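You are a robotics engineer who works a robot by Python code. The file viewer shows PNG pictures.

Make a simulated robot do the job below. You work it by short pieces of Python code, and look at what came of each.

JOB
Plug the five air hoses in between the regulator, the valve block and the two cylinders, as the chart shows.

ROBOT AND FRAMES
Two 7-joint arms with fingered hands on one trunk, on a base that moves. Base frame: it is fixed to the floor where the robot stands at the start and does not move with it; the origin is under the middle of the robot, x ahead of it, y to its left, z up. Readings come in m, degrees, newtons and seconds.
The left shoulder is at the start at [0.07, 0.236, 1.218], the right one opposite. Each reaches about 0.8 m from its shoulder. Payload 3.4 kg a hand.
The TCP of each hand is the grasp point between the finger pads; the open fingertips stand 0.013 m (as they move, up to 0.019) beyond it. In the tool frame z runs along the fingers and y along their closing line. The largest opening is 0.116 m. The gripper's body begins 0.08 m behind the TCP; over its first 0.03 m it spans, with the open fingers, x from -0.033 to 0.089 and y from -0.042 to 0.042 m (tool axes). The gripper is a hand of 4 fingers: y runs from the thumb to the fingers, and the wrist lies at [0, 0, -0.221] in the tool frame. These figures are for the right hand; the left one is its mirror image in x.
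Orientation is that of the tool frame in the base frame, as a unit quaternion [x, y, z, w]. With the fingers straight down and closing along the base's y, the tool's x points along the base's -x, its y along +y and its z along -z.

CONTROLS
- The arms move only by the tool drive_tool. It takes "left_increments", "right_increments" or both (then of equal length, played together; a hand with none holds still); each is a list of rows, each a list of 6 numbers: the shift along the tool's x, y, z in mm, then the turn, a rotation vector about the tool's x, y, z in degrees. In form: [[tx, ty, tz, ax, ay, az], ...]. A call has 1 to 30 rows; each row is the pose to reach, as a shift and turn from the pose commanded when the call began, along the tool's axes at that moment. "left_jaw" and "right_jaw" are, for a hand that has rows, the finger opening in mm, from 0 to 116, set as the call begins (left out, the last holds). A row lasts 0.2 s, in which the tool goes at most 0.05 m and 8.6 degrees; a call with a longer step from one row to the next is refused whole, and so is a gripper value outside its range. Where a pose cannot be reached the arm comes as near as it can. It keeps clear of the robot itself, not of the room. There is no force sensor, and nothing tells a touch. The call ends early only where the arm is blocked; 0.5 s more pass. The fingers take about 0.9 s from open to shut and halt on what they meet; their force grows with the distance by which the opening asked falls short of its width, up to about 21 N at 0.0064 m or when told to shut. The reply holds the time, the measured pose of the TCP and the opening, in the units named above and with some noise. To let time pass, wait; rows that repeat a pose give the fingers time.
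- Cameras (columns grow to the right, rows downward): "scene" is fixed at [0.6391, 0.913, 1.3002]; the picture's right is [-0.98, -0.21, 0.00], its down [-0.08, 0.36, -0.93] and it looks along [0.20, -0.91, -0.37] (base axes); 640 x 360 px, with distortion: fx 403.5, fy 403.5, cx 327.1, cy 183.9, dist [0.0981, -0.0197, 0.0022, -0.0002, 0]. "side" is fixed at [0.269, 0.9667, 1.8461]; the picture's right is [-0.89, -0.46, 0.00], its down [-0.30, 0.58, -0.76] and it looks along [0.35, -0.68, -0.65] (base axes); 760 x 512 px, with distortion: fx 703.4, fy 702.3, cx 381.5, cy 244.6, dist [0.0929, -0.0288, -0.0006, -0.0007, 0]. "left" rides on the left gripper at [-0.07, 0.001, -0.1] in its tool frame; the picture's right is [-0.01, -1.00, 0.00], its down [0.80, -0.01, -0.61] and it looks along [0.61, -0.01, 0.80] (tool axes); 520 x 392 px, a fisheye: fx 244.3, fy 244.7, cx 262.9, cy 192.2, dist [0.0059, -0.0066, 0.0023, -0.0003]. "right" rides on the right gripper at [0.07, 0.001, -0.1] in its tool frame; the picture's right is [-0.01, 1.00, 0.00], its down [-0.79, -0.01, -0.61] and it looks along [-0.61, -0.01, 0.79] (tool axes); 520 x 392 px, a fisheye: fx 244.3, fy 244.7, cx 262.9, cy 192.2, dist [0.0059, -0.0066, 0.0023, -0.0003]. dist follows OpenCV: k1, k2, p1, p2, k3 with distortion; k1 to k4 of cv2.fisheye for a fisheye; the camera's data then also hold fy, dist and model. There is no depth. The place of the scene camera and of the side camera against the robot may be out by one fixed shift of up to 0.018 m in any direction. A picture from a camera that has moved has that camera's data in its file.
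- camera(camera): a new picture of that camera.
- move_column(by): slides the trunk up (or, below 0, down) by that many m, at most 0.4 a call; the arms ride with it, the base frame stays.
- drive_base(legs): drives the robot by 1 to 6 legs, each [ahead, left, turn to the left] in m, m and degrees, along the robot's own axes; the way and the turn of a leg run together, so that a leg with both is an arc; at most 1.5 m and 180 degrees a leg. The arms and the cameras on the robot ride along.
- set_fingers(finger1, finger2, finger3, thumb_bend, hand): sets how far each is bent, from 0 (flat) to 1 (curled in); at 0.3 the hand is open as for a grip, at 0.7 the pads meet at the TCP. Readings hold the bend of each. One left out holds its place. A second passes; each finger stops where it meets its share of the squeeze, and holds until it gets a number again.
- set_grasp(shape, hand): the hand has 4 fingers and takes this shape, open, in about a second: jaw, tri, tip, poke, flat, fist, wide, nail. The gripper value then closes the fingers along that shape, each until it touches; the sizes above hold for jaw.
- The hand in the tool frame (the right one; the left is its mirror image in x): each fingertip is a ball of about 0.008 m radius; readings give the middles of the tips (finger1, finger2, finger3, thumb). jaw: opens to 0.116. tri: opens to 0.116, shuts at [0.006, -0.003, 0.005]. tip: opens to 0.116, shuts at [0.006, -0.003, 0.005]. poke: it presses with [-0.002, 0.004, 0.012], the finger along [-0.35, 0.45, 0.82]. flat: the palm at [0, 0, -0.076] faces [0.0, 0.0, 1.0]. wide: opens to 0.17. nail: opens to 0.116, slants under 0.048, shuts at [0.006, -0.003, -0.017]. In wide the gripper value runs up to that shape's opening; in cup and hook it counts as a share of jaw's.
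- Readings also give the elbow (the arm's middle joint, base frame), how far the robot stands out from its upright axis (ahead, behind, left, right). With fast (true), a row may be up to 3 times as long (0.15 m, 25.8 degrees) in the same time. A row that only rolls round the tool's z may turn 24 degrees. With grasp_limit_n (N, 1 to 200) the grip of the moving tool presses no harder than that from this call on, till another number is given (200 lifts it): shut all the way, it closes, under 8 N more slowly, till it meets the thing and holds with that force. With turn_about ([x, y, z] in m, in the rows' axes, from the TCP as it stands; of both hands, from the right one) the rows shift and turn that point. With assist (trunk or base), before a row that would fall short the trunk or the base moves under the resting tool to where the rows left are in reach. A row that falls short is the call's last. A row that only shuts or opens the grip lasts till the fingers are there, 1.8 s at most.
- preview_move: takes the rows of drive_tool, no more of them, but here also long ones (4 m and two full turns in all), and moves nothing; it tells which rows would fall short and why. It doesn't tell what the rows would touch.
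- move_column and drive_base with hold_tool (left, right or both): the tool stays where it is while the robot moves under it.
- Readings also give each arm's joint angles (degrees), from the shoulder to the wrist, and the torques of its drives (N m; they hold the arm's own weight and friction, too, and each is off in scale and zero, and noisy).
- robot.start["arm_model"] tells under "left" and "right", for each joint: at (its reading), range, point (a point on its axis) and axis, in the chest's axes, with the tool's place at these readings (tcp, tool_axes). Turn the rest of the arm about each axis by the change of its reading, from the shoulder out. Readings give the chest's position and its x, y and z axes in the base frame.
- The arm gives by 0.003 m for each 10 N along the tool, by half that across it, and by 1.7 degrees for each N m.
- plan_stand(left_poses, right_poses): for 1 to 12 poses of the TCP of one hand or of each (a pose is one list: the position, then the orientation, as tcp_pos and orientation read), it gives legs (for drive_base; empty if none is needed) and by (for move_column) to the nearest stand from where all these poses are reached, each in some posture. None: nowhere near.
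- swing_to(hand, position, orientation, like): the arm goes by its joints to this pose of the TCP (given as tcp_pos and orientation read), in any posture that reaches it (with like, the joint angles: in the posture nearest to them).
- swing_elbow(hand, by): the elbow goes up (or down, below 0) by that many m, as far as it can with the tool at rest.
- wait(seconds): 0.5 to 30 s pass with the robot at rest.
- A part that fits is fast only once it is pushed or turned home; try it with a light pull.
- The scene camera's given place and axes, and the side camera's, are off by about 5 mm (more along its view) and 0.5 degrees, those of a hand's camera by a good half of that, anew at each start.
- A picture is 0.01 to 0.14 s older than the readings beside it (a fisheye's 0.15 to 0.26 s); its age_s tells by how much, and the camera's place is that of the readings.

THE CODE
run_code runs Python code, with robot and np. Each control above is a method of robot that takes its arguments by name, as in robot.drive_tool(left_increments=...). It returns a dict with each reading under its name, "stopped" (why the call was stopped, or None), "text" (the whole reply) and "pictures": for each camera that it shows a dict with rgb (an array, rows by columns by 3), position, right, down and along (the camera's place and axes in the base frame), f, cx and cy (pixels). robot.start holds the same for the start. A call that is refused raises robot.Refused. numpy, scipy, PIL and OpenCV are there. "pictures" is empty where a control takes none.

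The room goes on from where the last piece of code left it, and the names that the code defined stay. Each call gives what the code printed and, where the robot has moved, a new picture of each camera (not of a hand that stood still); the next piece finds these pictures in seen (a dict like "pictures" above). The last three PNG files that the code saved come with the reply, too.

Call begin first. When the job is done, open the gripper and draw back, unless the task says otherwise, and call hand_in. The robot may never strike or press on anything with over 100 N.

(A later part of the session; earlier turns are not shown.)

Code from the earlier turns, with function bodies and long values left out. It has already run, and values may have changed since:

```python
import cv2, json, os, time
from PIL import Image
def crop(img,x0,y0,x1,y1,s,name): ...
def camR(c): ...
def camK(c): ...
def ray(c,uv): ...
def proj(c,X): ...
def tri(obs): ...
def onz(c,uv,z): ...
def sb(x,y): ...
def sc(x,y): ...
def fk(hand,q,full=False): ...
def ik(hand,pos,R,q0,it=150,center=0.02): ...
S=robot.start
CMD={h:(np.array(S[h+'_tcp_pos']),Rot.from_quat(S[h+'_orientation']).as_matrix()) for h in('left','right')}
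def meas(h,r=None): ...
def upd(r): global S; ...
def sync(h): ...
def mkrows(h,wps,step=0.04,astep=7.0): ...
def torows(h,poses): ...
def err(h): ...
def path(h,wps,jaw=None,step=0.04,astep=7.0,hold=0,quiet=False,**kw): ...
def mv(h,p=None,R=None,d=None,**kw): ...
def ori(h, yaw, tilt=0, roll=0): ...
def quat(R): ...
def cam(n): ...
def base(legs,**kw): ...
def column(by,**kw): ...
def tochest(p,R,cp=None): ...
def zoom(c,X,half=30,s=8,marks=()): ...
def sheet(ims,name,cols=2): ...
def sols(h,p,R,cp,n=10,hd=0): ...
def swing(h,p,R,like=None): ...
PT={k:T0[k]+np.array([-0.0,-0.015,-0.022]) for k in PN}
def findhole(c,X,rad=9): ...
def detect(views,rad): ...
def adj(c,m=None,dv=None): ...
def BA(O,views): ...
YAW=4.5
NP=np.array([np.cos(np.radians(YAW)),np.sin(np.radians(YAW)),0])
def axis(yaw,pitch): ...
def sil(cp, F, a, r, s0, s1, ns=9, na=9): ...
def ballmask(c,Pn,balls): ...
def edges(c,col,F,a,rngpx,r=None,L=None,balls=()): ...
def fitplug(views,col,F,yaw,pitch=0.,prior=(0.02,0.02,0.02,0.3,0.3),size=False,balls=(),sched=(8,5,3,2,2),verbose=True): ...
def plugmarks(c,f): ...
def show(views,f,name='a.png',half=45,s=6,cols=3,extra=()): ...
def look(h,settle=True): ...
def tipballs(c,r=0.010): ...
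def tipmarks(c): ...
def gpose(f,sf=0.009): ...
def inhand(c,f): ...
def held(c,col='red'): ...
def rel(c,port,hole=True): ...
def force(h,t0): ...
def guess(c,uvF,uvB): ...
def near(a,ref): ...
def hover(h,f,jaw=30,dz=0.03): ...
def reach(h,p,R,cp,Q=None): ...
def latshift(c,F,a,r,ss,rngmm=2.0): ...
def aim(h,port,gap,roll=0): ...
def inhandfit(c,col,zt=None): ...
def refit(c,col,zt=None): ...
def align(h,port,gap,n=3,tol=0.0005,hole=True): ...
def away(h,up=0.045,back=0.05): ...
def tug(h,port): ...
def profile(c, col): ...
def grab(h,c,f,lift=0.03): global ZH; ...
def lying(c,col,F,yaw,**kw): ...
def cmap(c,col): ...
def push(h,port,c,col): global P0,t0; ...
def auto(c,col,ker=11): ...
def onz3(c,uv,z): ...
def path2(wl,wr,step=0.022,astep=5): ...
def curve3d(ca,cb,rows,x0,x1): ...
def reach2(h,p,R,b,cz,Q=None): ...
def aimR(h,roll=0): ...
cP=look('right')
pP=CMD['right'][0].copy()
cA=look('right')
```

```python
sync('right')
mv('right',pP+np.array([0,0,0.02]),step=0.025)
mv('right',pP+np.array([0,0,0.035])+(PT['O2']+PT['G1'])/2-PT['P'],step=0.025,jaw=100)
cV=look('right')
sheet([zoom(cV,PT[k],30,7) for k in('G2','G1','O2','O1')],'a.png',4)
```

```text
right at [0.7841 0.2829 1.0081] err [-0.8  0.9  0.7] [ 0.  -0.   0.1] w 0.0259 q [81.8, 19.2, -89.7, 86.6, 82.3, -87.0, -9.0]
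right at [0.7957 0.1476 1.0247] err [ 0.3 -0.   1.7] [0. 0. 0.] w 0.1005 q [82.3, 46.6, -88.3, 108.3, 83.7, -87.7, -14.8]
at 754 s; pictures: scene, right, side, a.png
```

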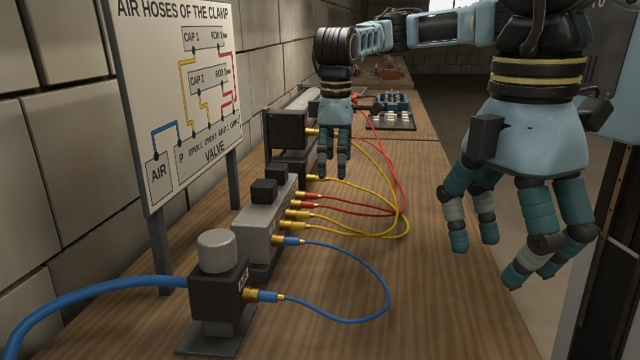

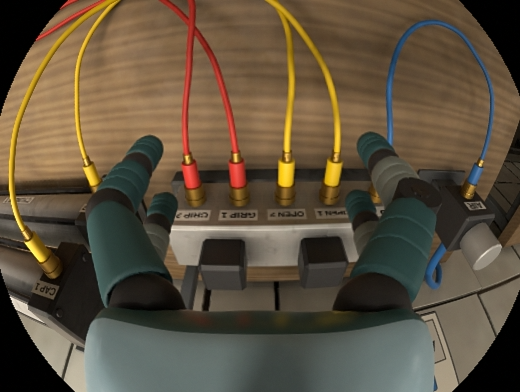

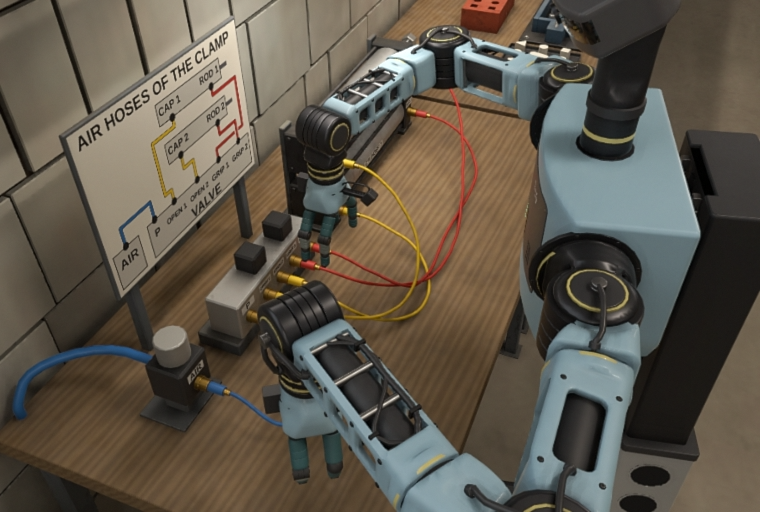

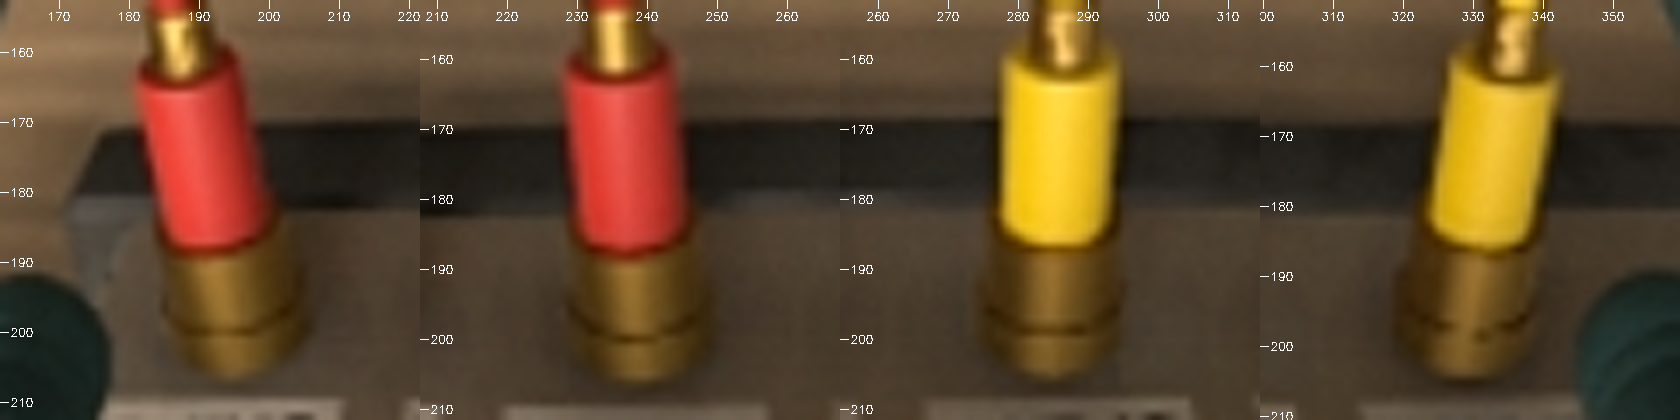

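```python
mv('right',[0.77,0.13,1.13],step=0.03)
R=ori('right',YAW,10,0)
mv('right',[0.80,-0.065,1.13],R,step=0.03)
cC=look('right')
Image.fromarray(cC['rgb']).resize((1040,784),Image.BICUBIC).save('b.png')
ims=[zoom(cC,PT[k]-NP*0.01,30,7) for k in('C1','C2')]
sheet(ims,'a.png',2)
```

```text
right at [0.7682 0.1313 1.1323] err [-1.8  1.3  2.3] [ 0.  -0.1 -0. ] w 0.1005 q [93.8, 50.5, -82.1, 115.4, 96.7, -98.5, -10.9]
right at [ 0.7974 -0.0637  1.1318] err [-2.6  1.3  1.8] [-0.4 -0.2  0.2] w 0.1005 q [89.8, 91.2, -77.4, 127.9, 89.7, -93.5, -40.4]
at 759 s; pictures: scene, right, side, b.png, a.png
```

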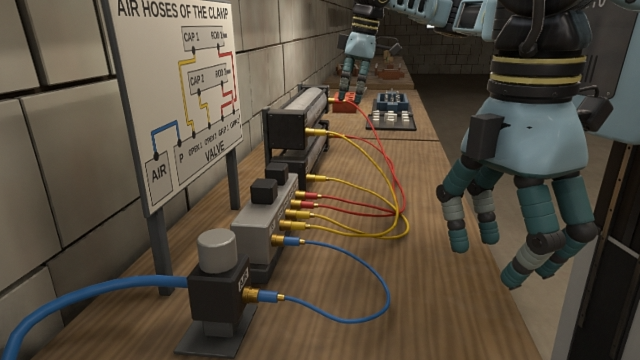

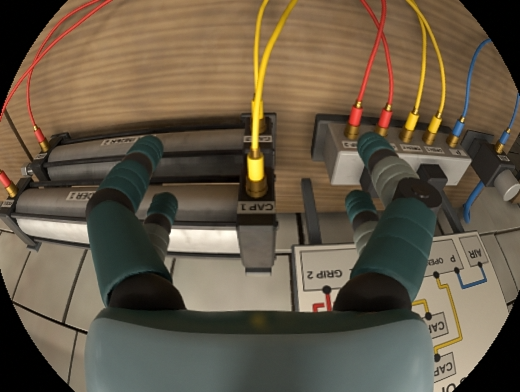

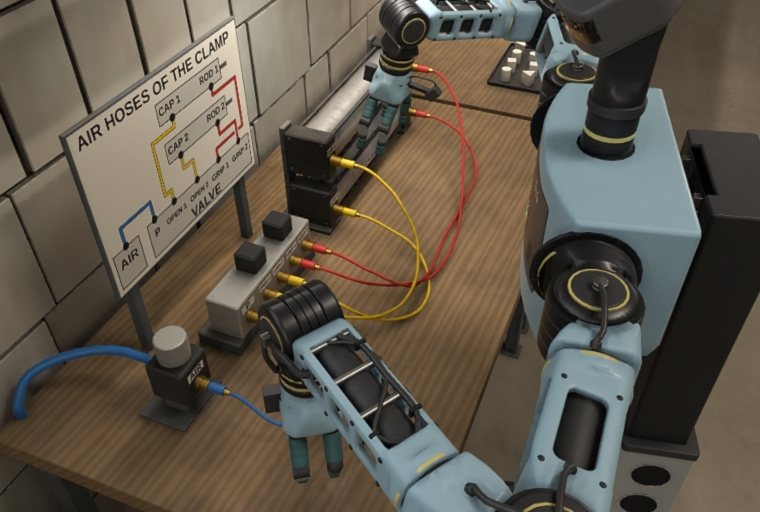

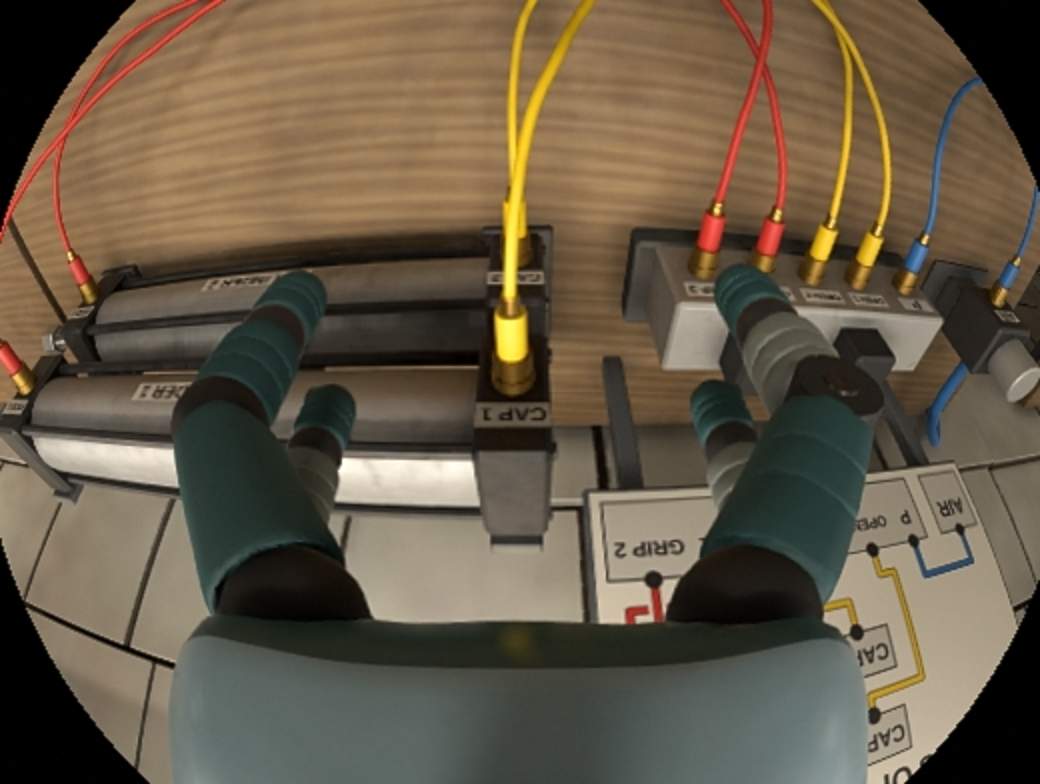

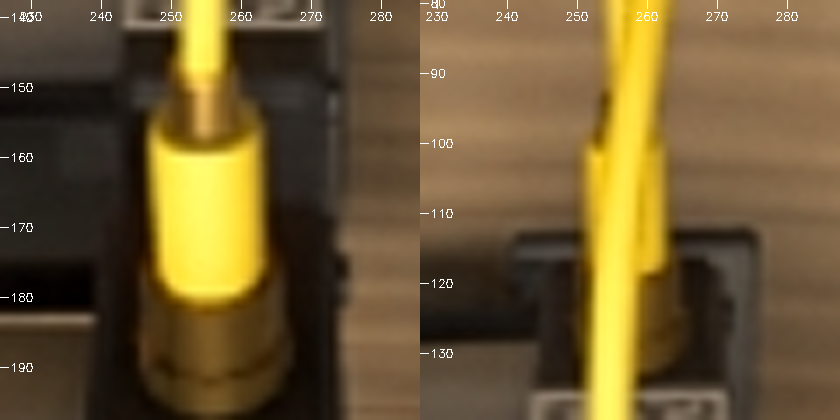

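```python
mv('right',[0.81,-0.15,1.15],step=0.03)
mv('right',[0.83,-0.47,1.14],ori('right',-5,10,0),step=0.03)
cR=look('right')
Image.fromarray(cR['rgb']).resize((1040,784),Image.BICUBIC).save('b.png')
cs=cam('side');
ims=[zoom(cR,PT[k]-NP*0.01,30,7) for k in('R1','R2')]
sheet(ims,'a.png',2)
```

```text
right at [ 0.8086 -0.1485  1.1516] err [-1.4  1.5  1.6] [-0.4 -0.2  0.2] w 0.1005 q [89.8, 101.1, -74.3, 120.2, 92.1, -95.0, -57.7]
right at [ 0.8285 -0.4676  1.1423] err [-1.5  2.4  2.3] [-0.4 -0.1  0. ] w 0.1005 q [86.1, 97.0, -69.2, 53.3, 83.6, -94.1, -111.3]
at 765 s; pictures: scene, right, side, b.png, a.png
```

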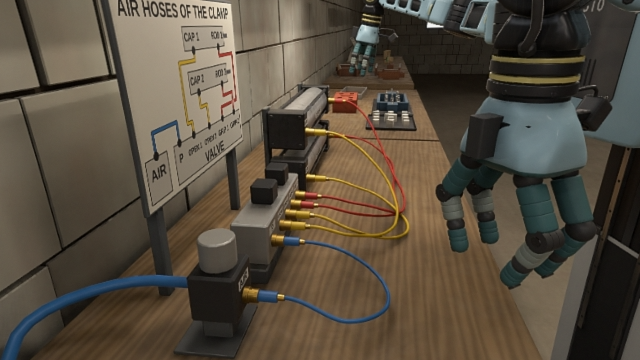

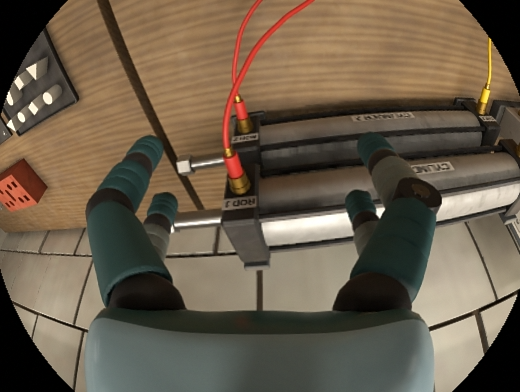

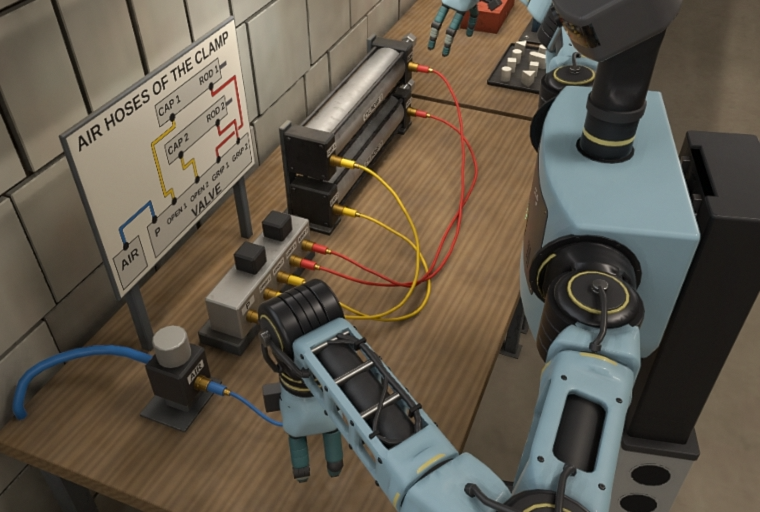

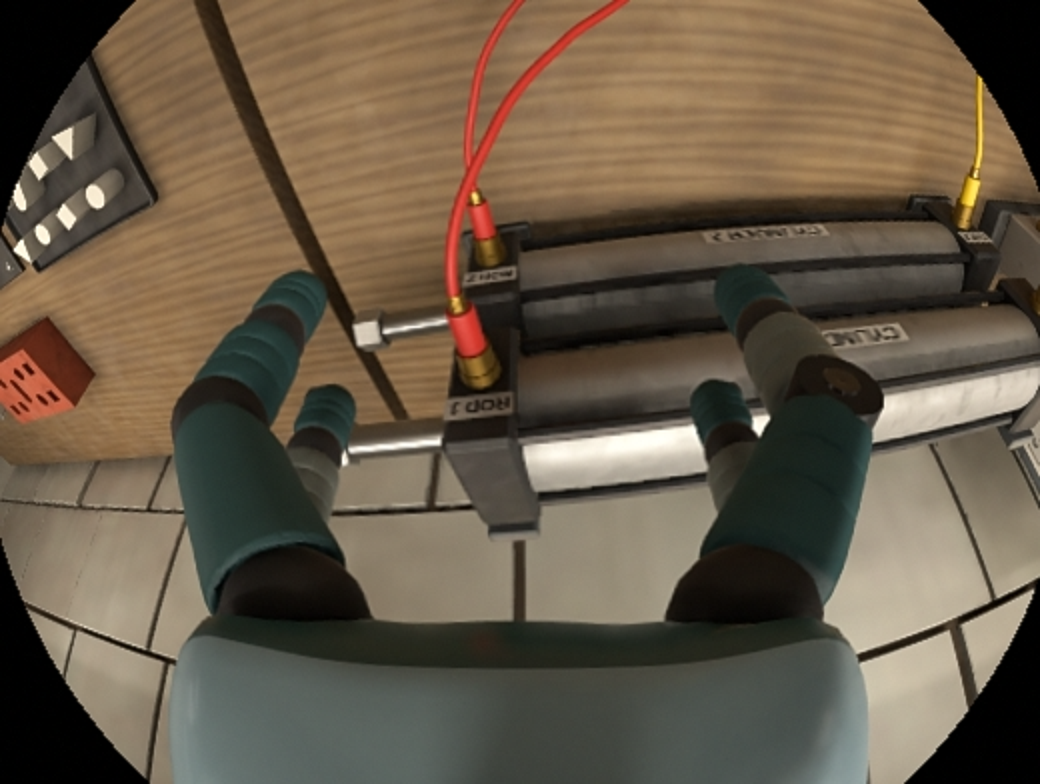

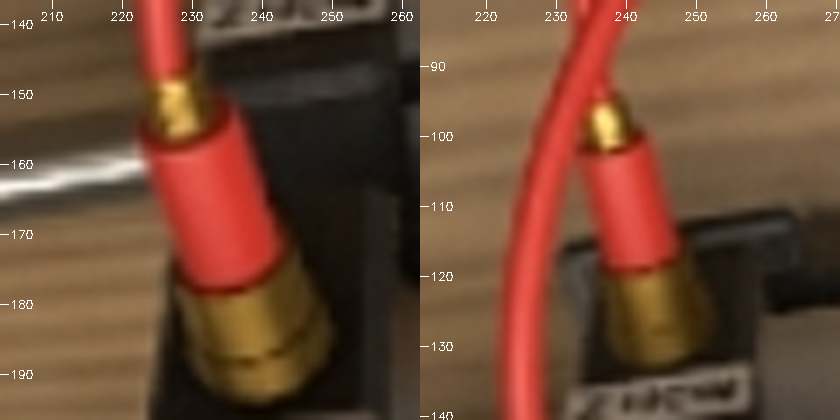

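```python
mv('right',[0.74,-0.25,1.16],ori('right',YAW,0,0),step=0.035)
mv('right',[0.68,-0.08,1.16],ori('right',YAW,0,0),step=0.035)
cM=look('right')
Image.fromarray(cM['rgb']).resize((1300,980),Image.BICUBIC).save('b.png')
cs=cam('side');cc=cam('scene')
a=cv2.resize(cs['rgb'][10:310,50:270],None,fx=3,fy=3,interpolation=cv2.INTER_CUBIC)
b=cv2.resize(cs['rgb'][40:340,240:500],None,fx=3,fy=3,interpolation=cv2.INTER_CUBIC)
Image.fromarray(np.hstack([a,b])).save('a.png')
Image.fromarray(cv2.resize(cc['rgb'][70:270,240:440],None,fx=5,fy=5,interpolation=cv2.INTER_CUBIC)).save('c.png')
```

```text
right at [ 0.7387 -0.2477  1.161 ] err [-1.3  2.3  1. ] [-0.3 -0.2 -0. ] w 0.1005 q [84.9, 115.3, -68.6, 114.8, 98.8, -104.1, -75.5]
right at [ 0.679  -0.0781  1.1609] err [-1.   1.9  0.9] [-0.3 -0.1 -0. ] w 0.1005 q [85.7, 104.5, -61.6, 142.2, 109.9, -103.8, -36.2]
at 769 s; pictures: scene, right, side, b.png, a.png, c.png
```

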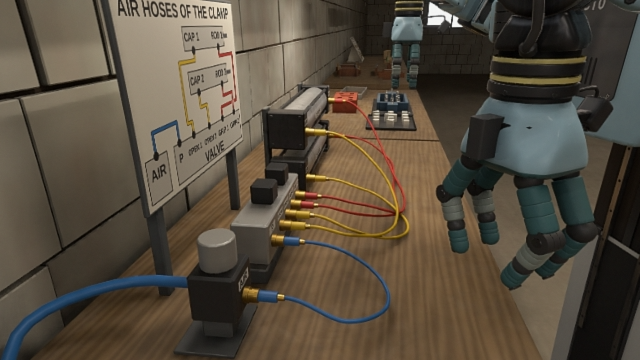

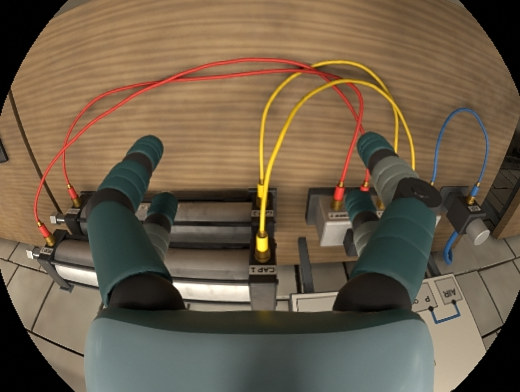

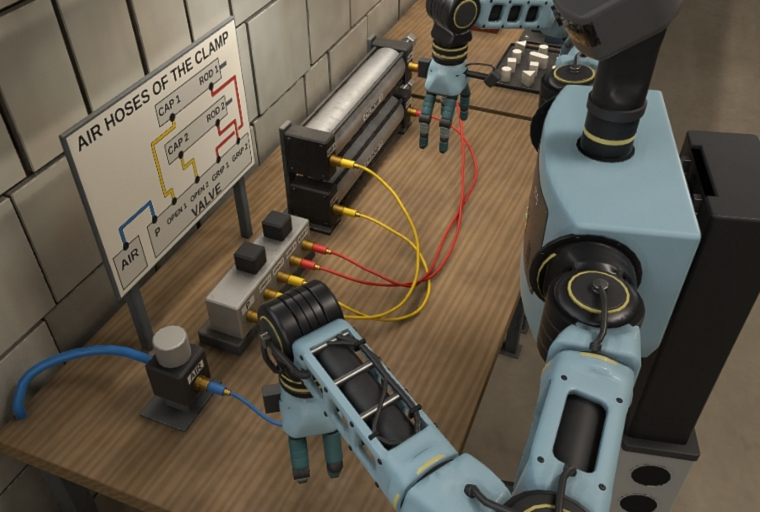

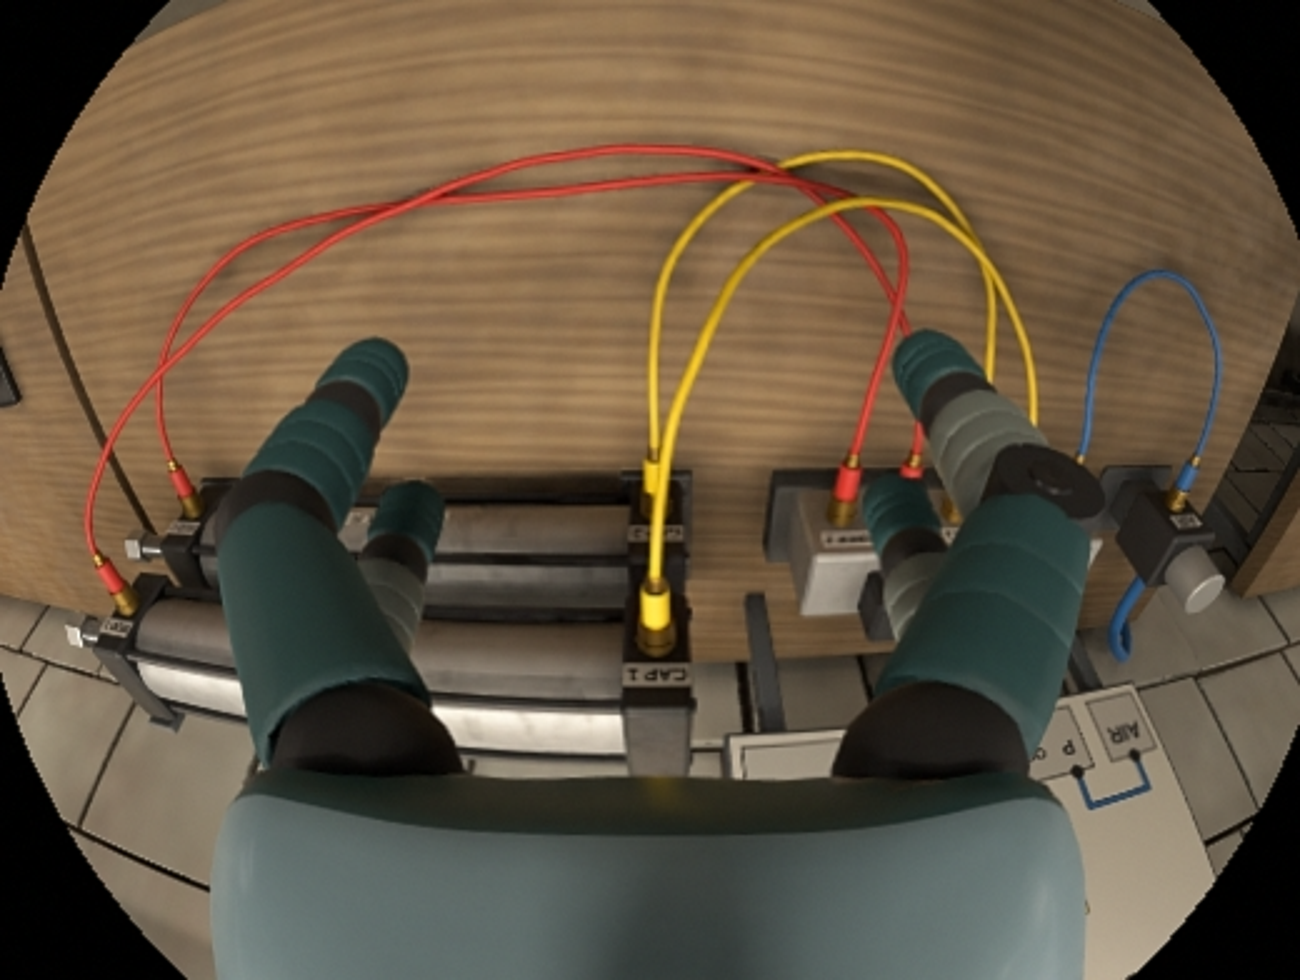

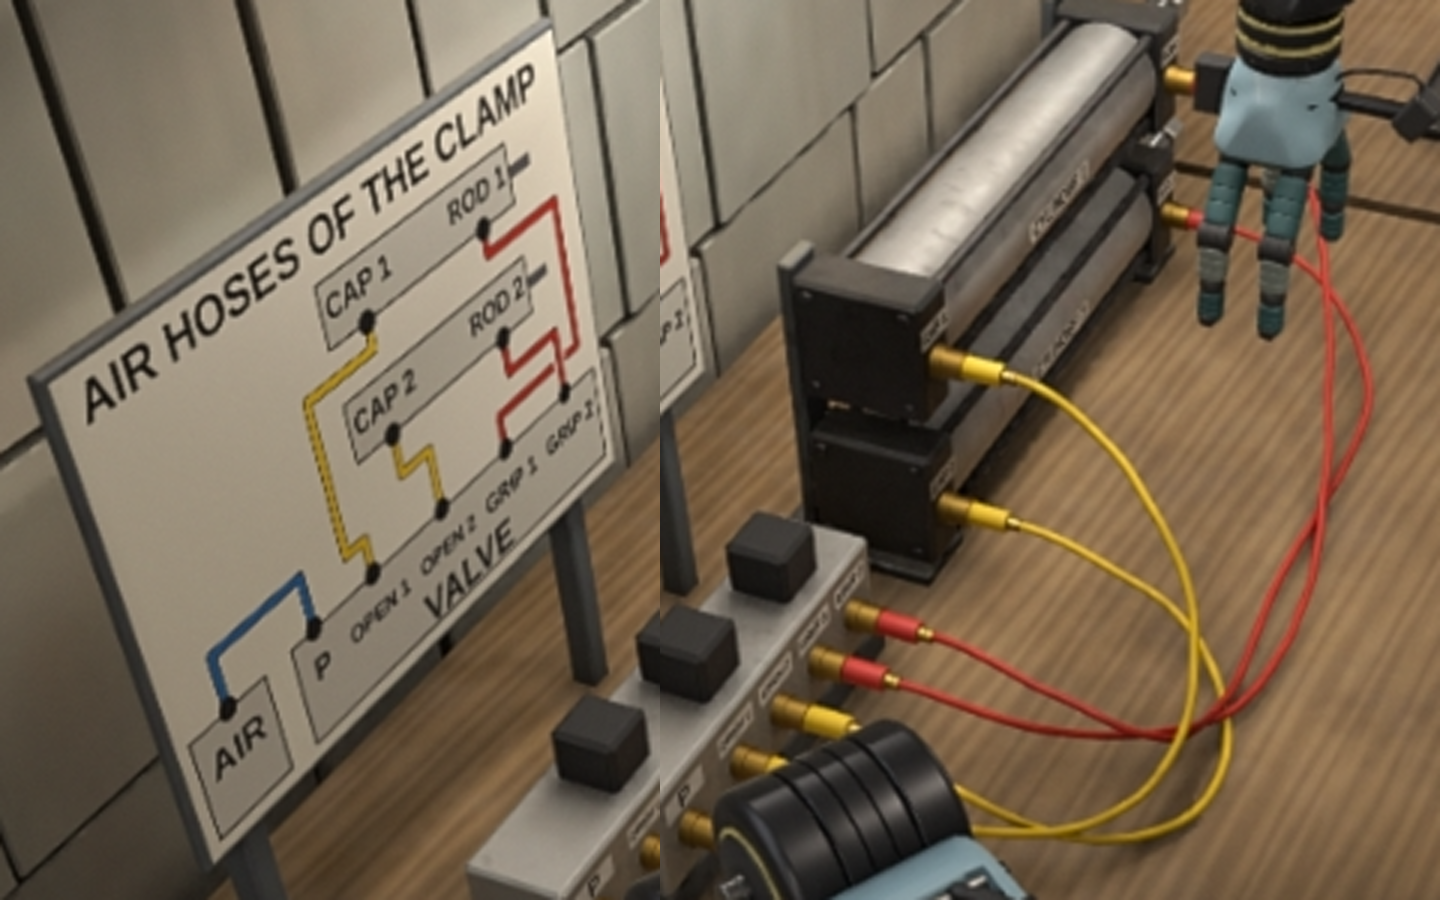

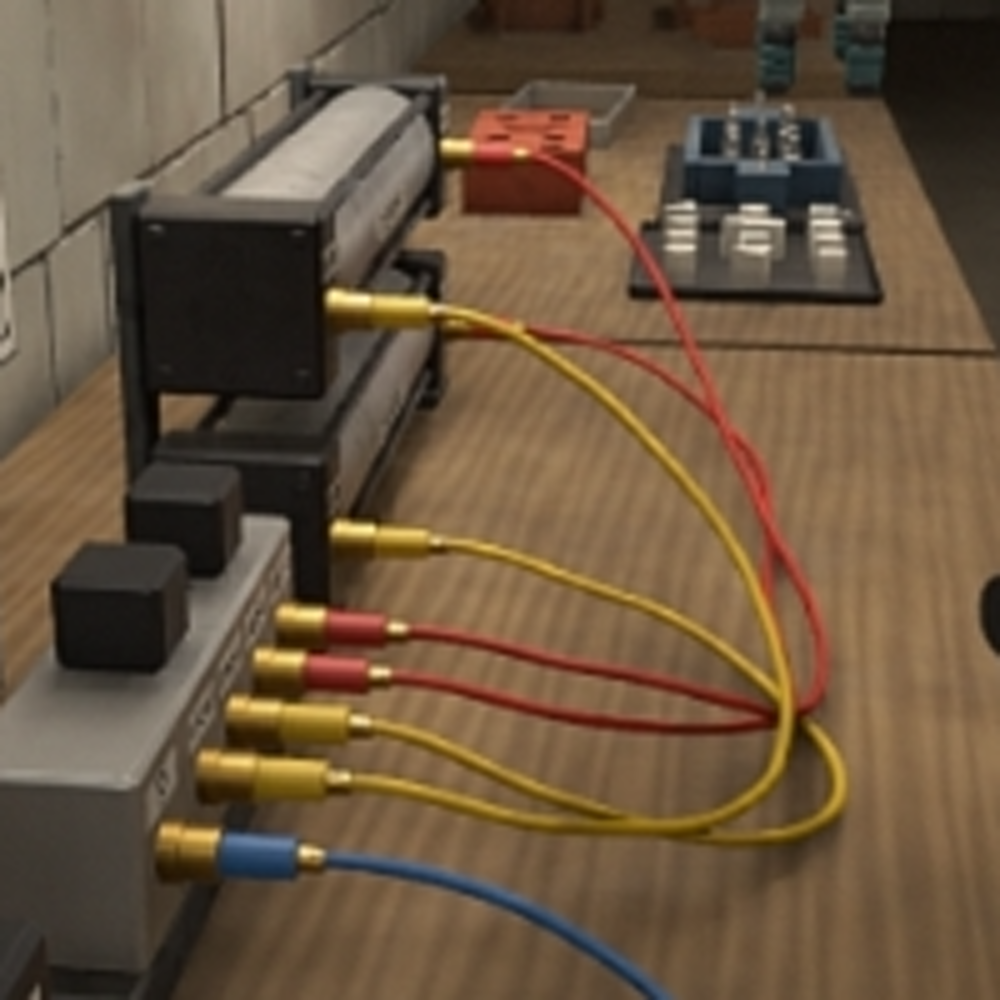

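```python
mv('left',jaw=100,hold=3)
r=base([[-0.30,0,0]]);print(r['stopped'])
upd(robot.wait(seconds=3))
cs=cam('side');cc=cam('scene')
Image.fromarray(cv2.resize(cs['rgb'][40:460,130:520],None,fx=3,fy=3,interpolation=cv2.INTER_CUBIC)).save('a.png')
```

```text
left at [0.5636 0.5703 1.0999] err [-0.9  0.1 -1. ] [ 0.  -0.  -0.1] w 0.1015 q [90.5, 84.6, -83.1, 129.1, 94.8, -95.6, -25.1]
base [0.0328, 0.075, 17.8] [0.037, 0.0697, 1.2849] [0.2804, 0.4788, 1.099] [0.3963, -0.17, 1.1624]
None
at 777 s; pictures: scene, right, left, side, a.png
```

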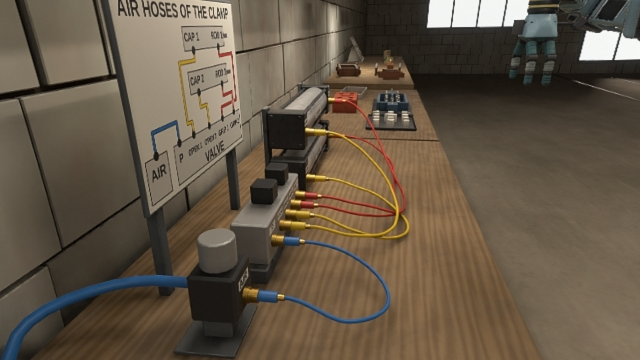

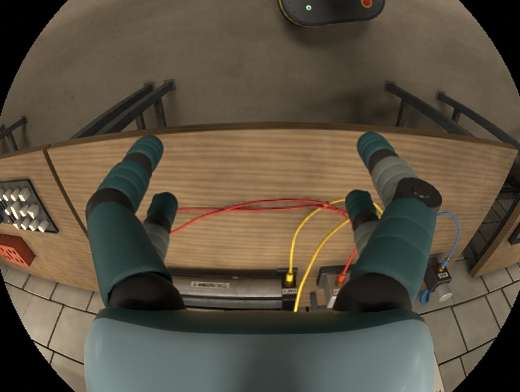

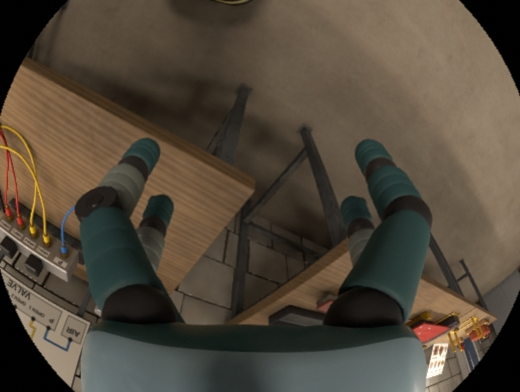

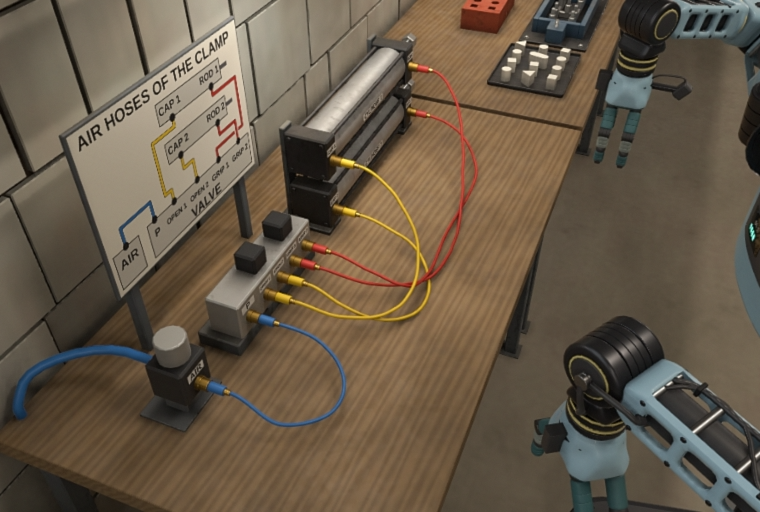

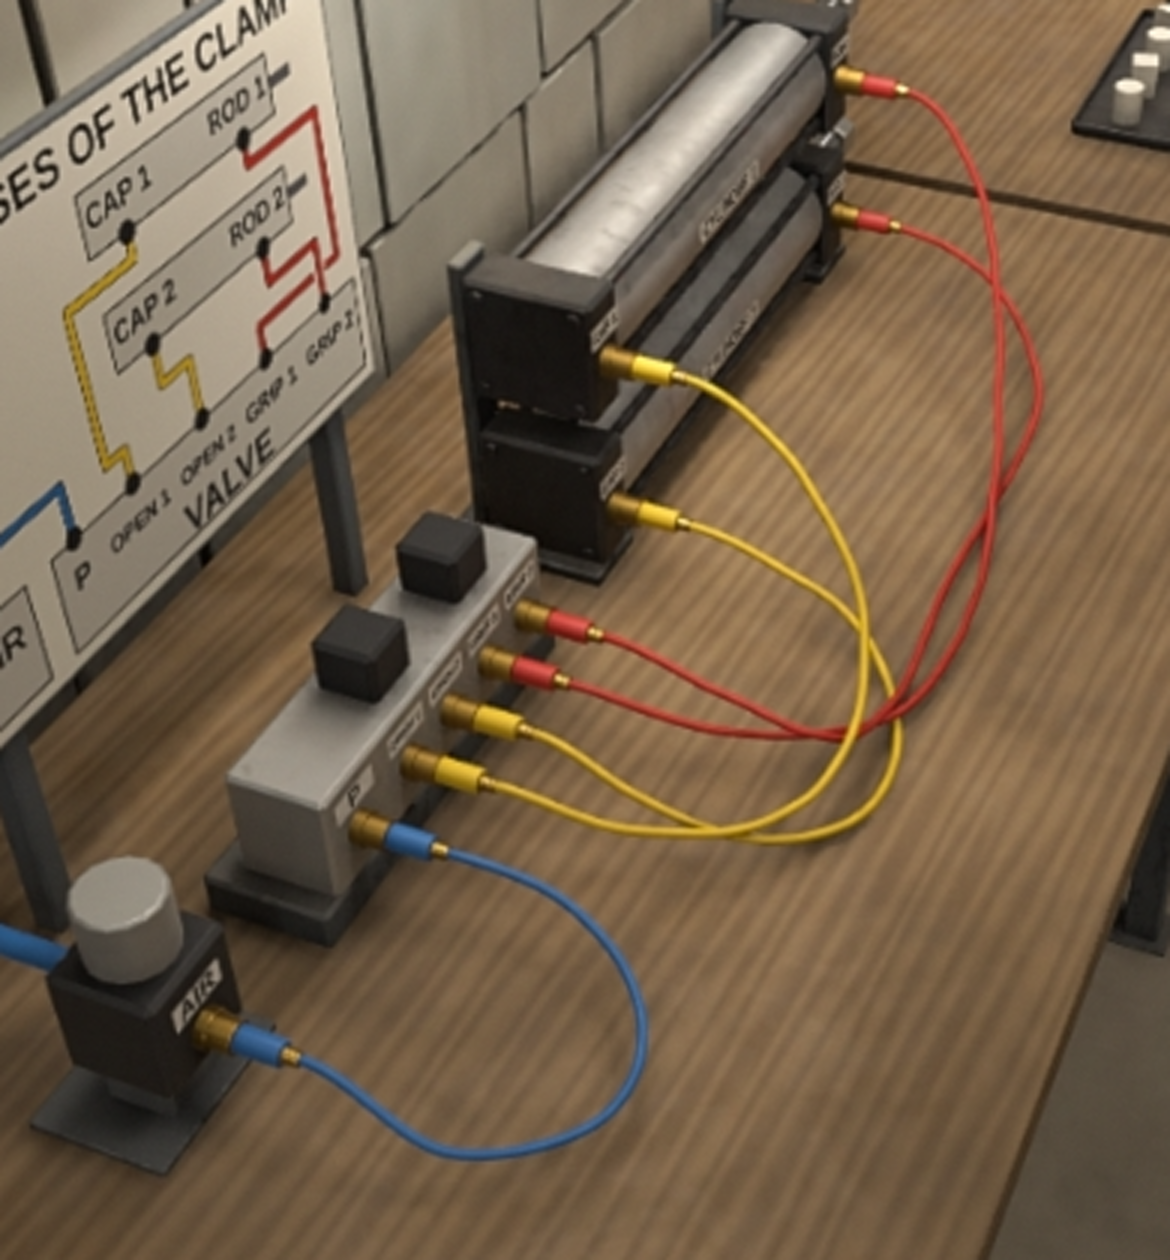

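Request:
hand_in()

```text
Handed in.
```

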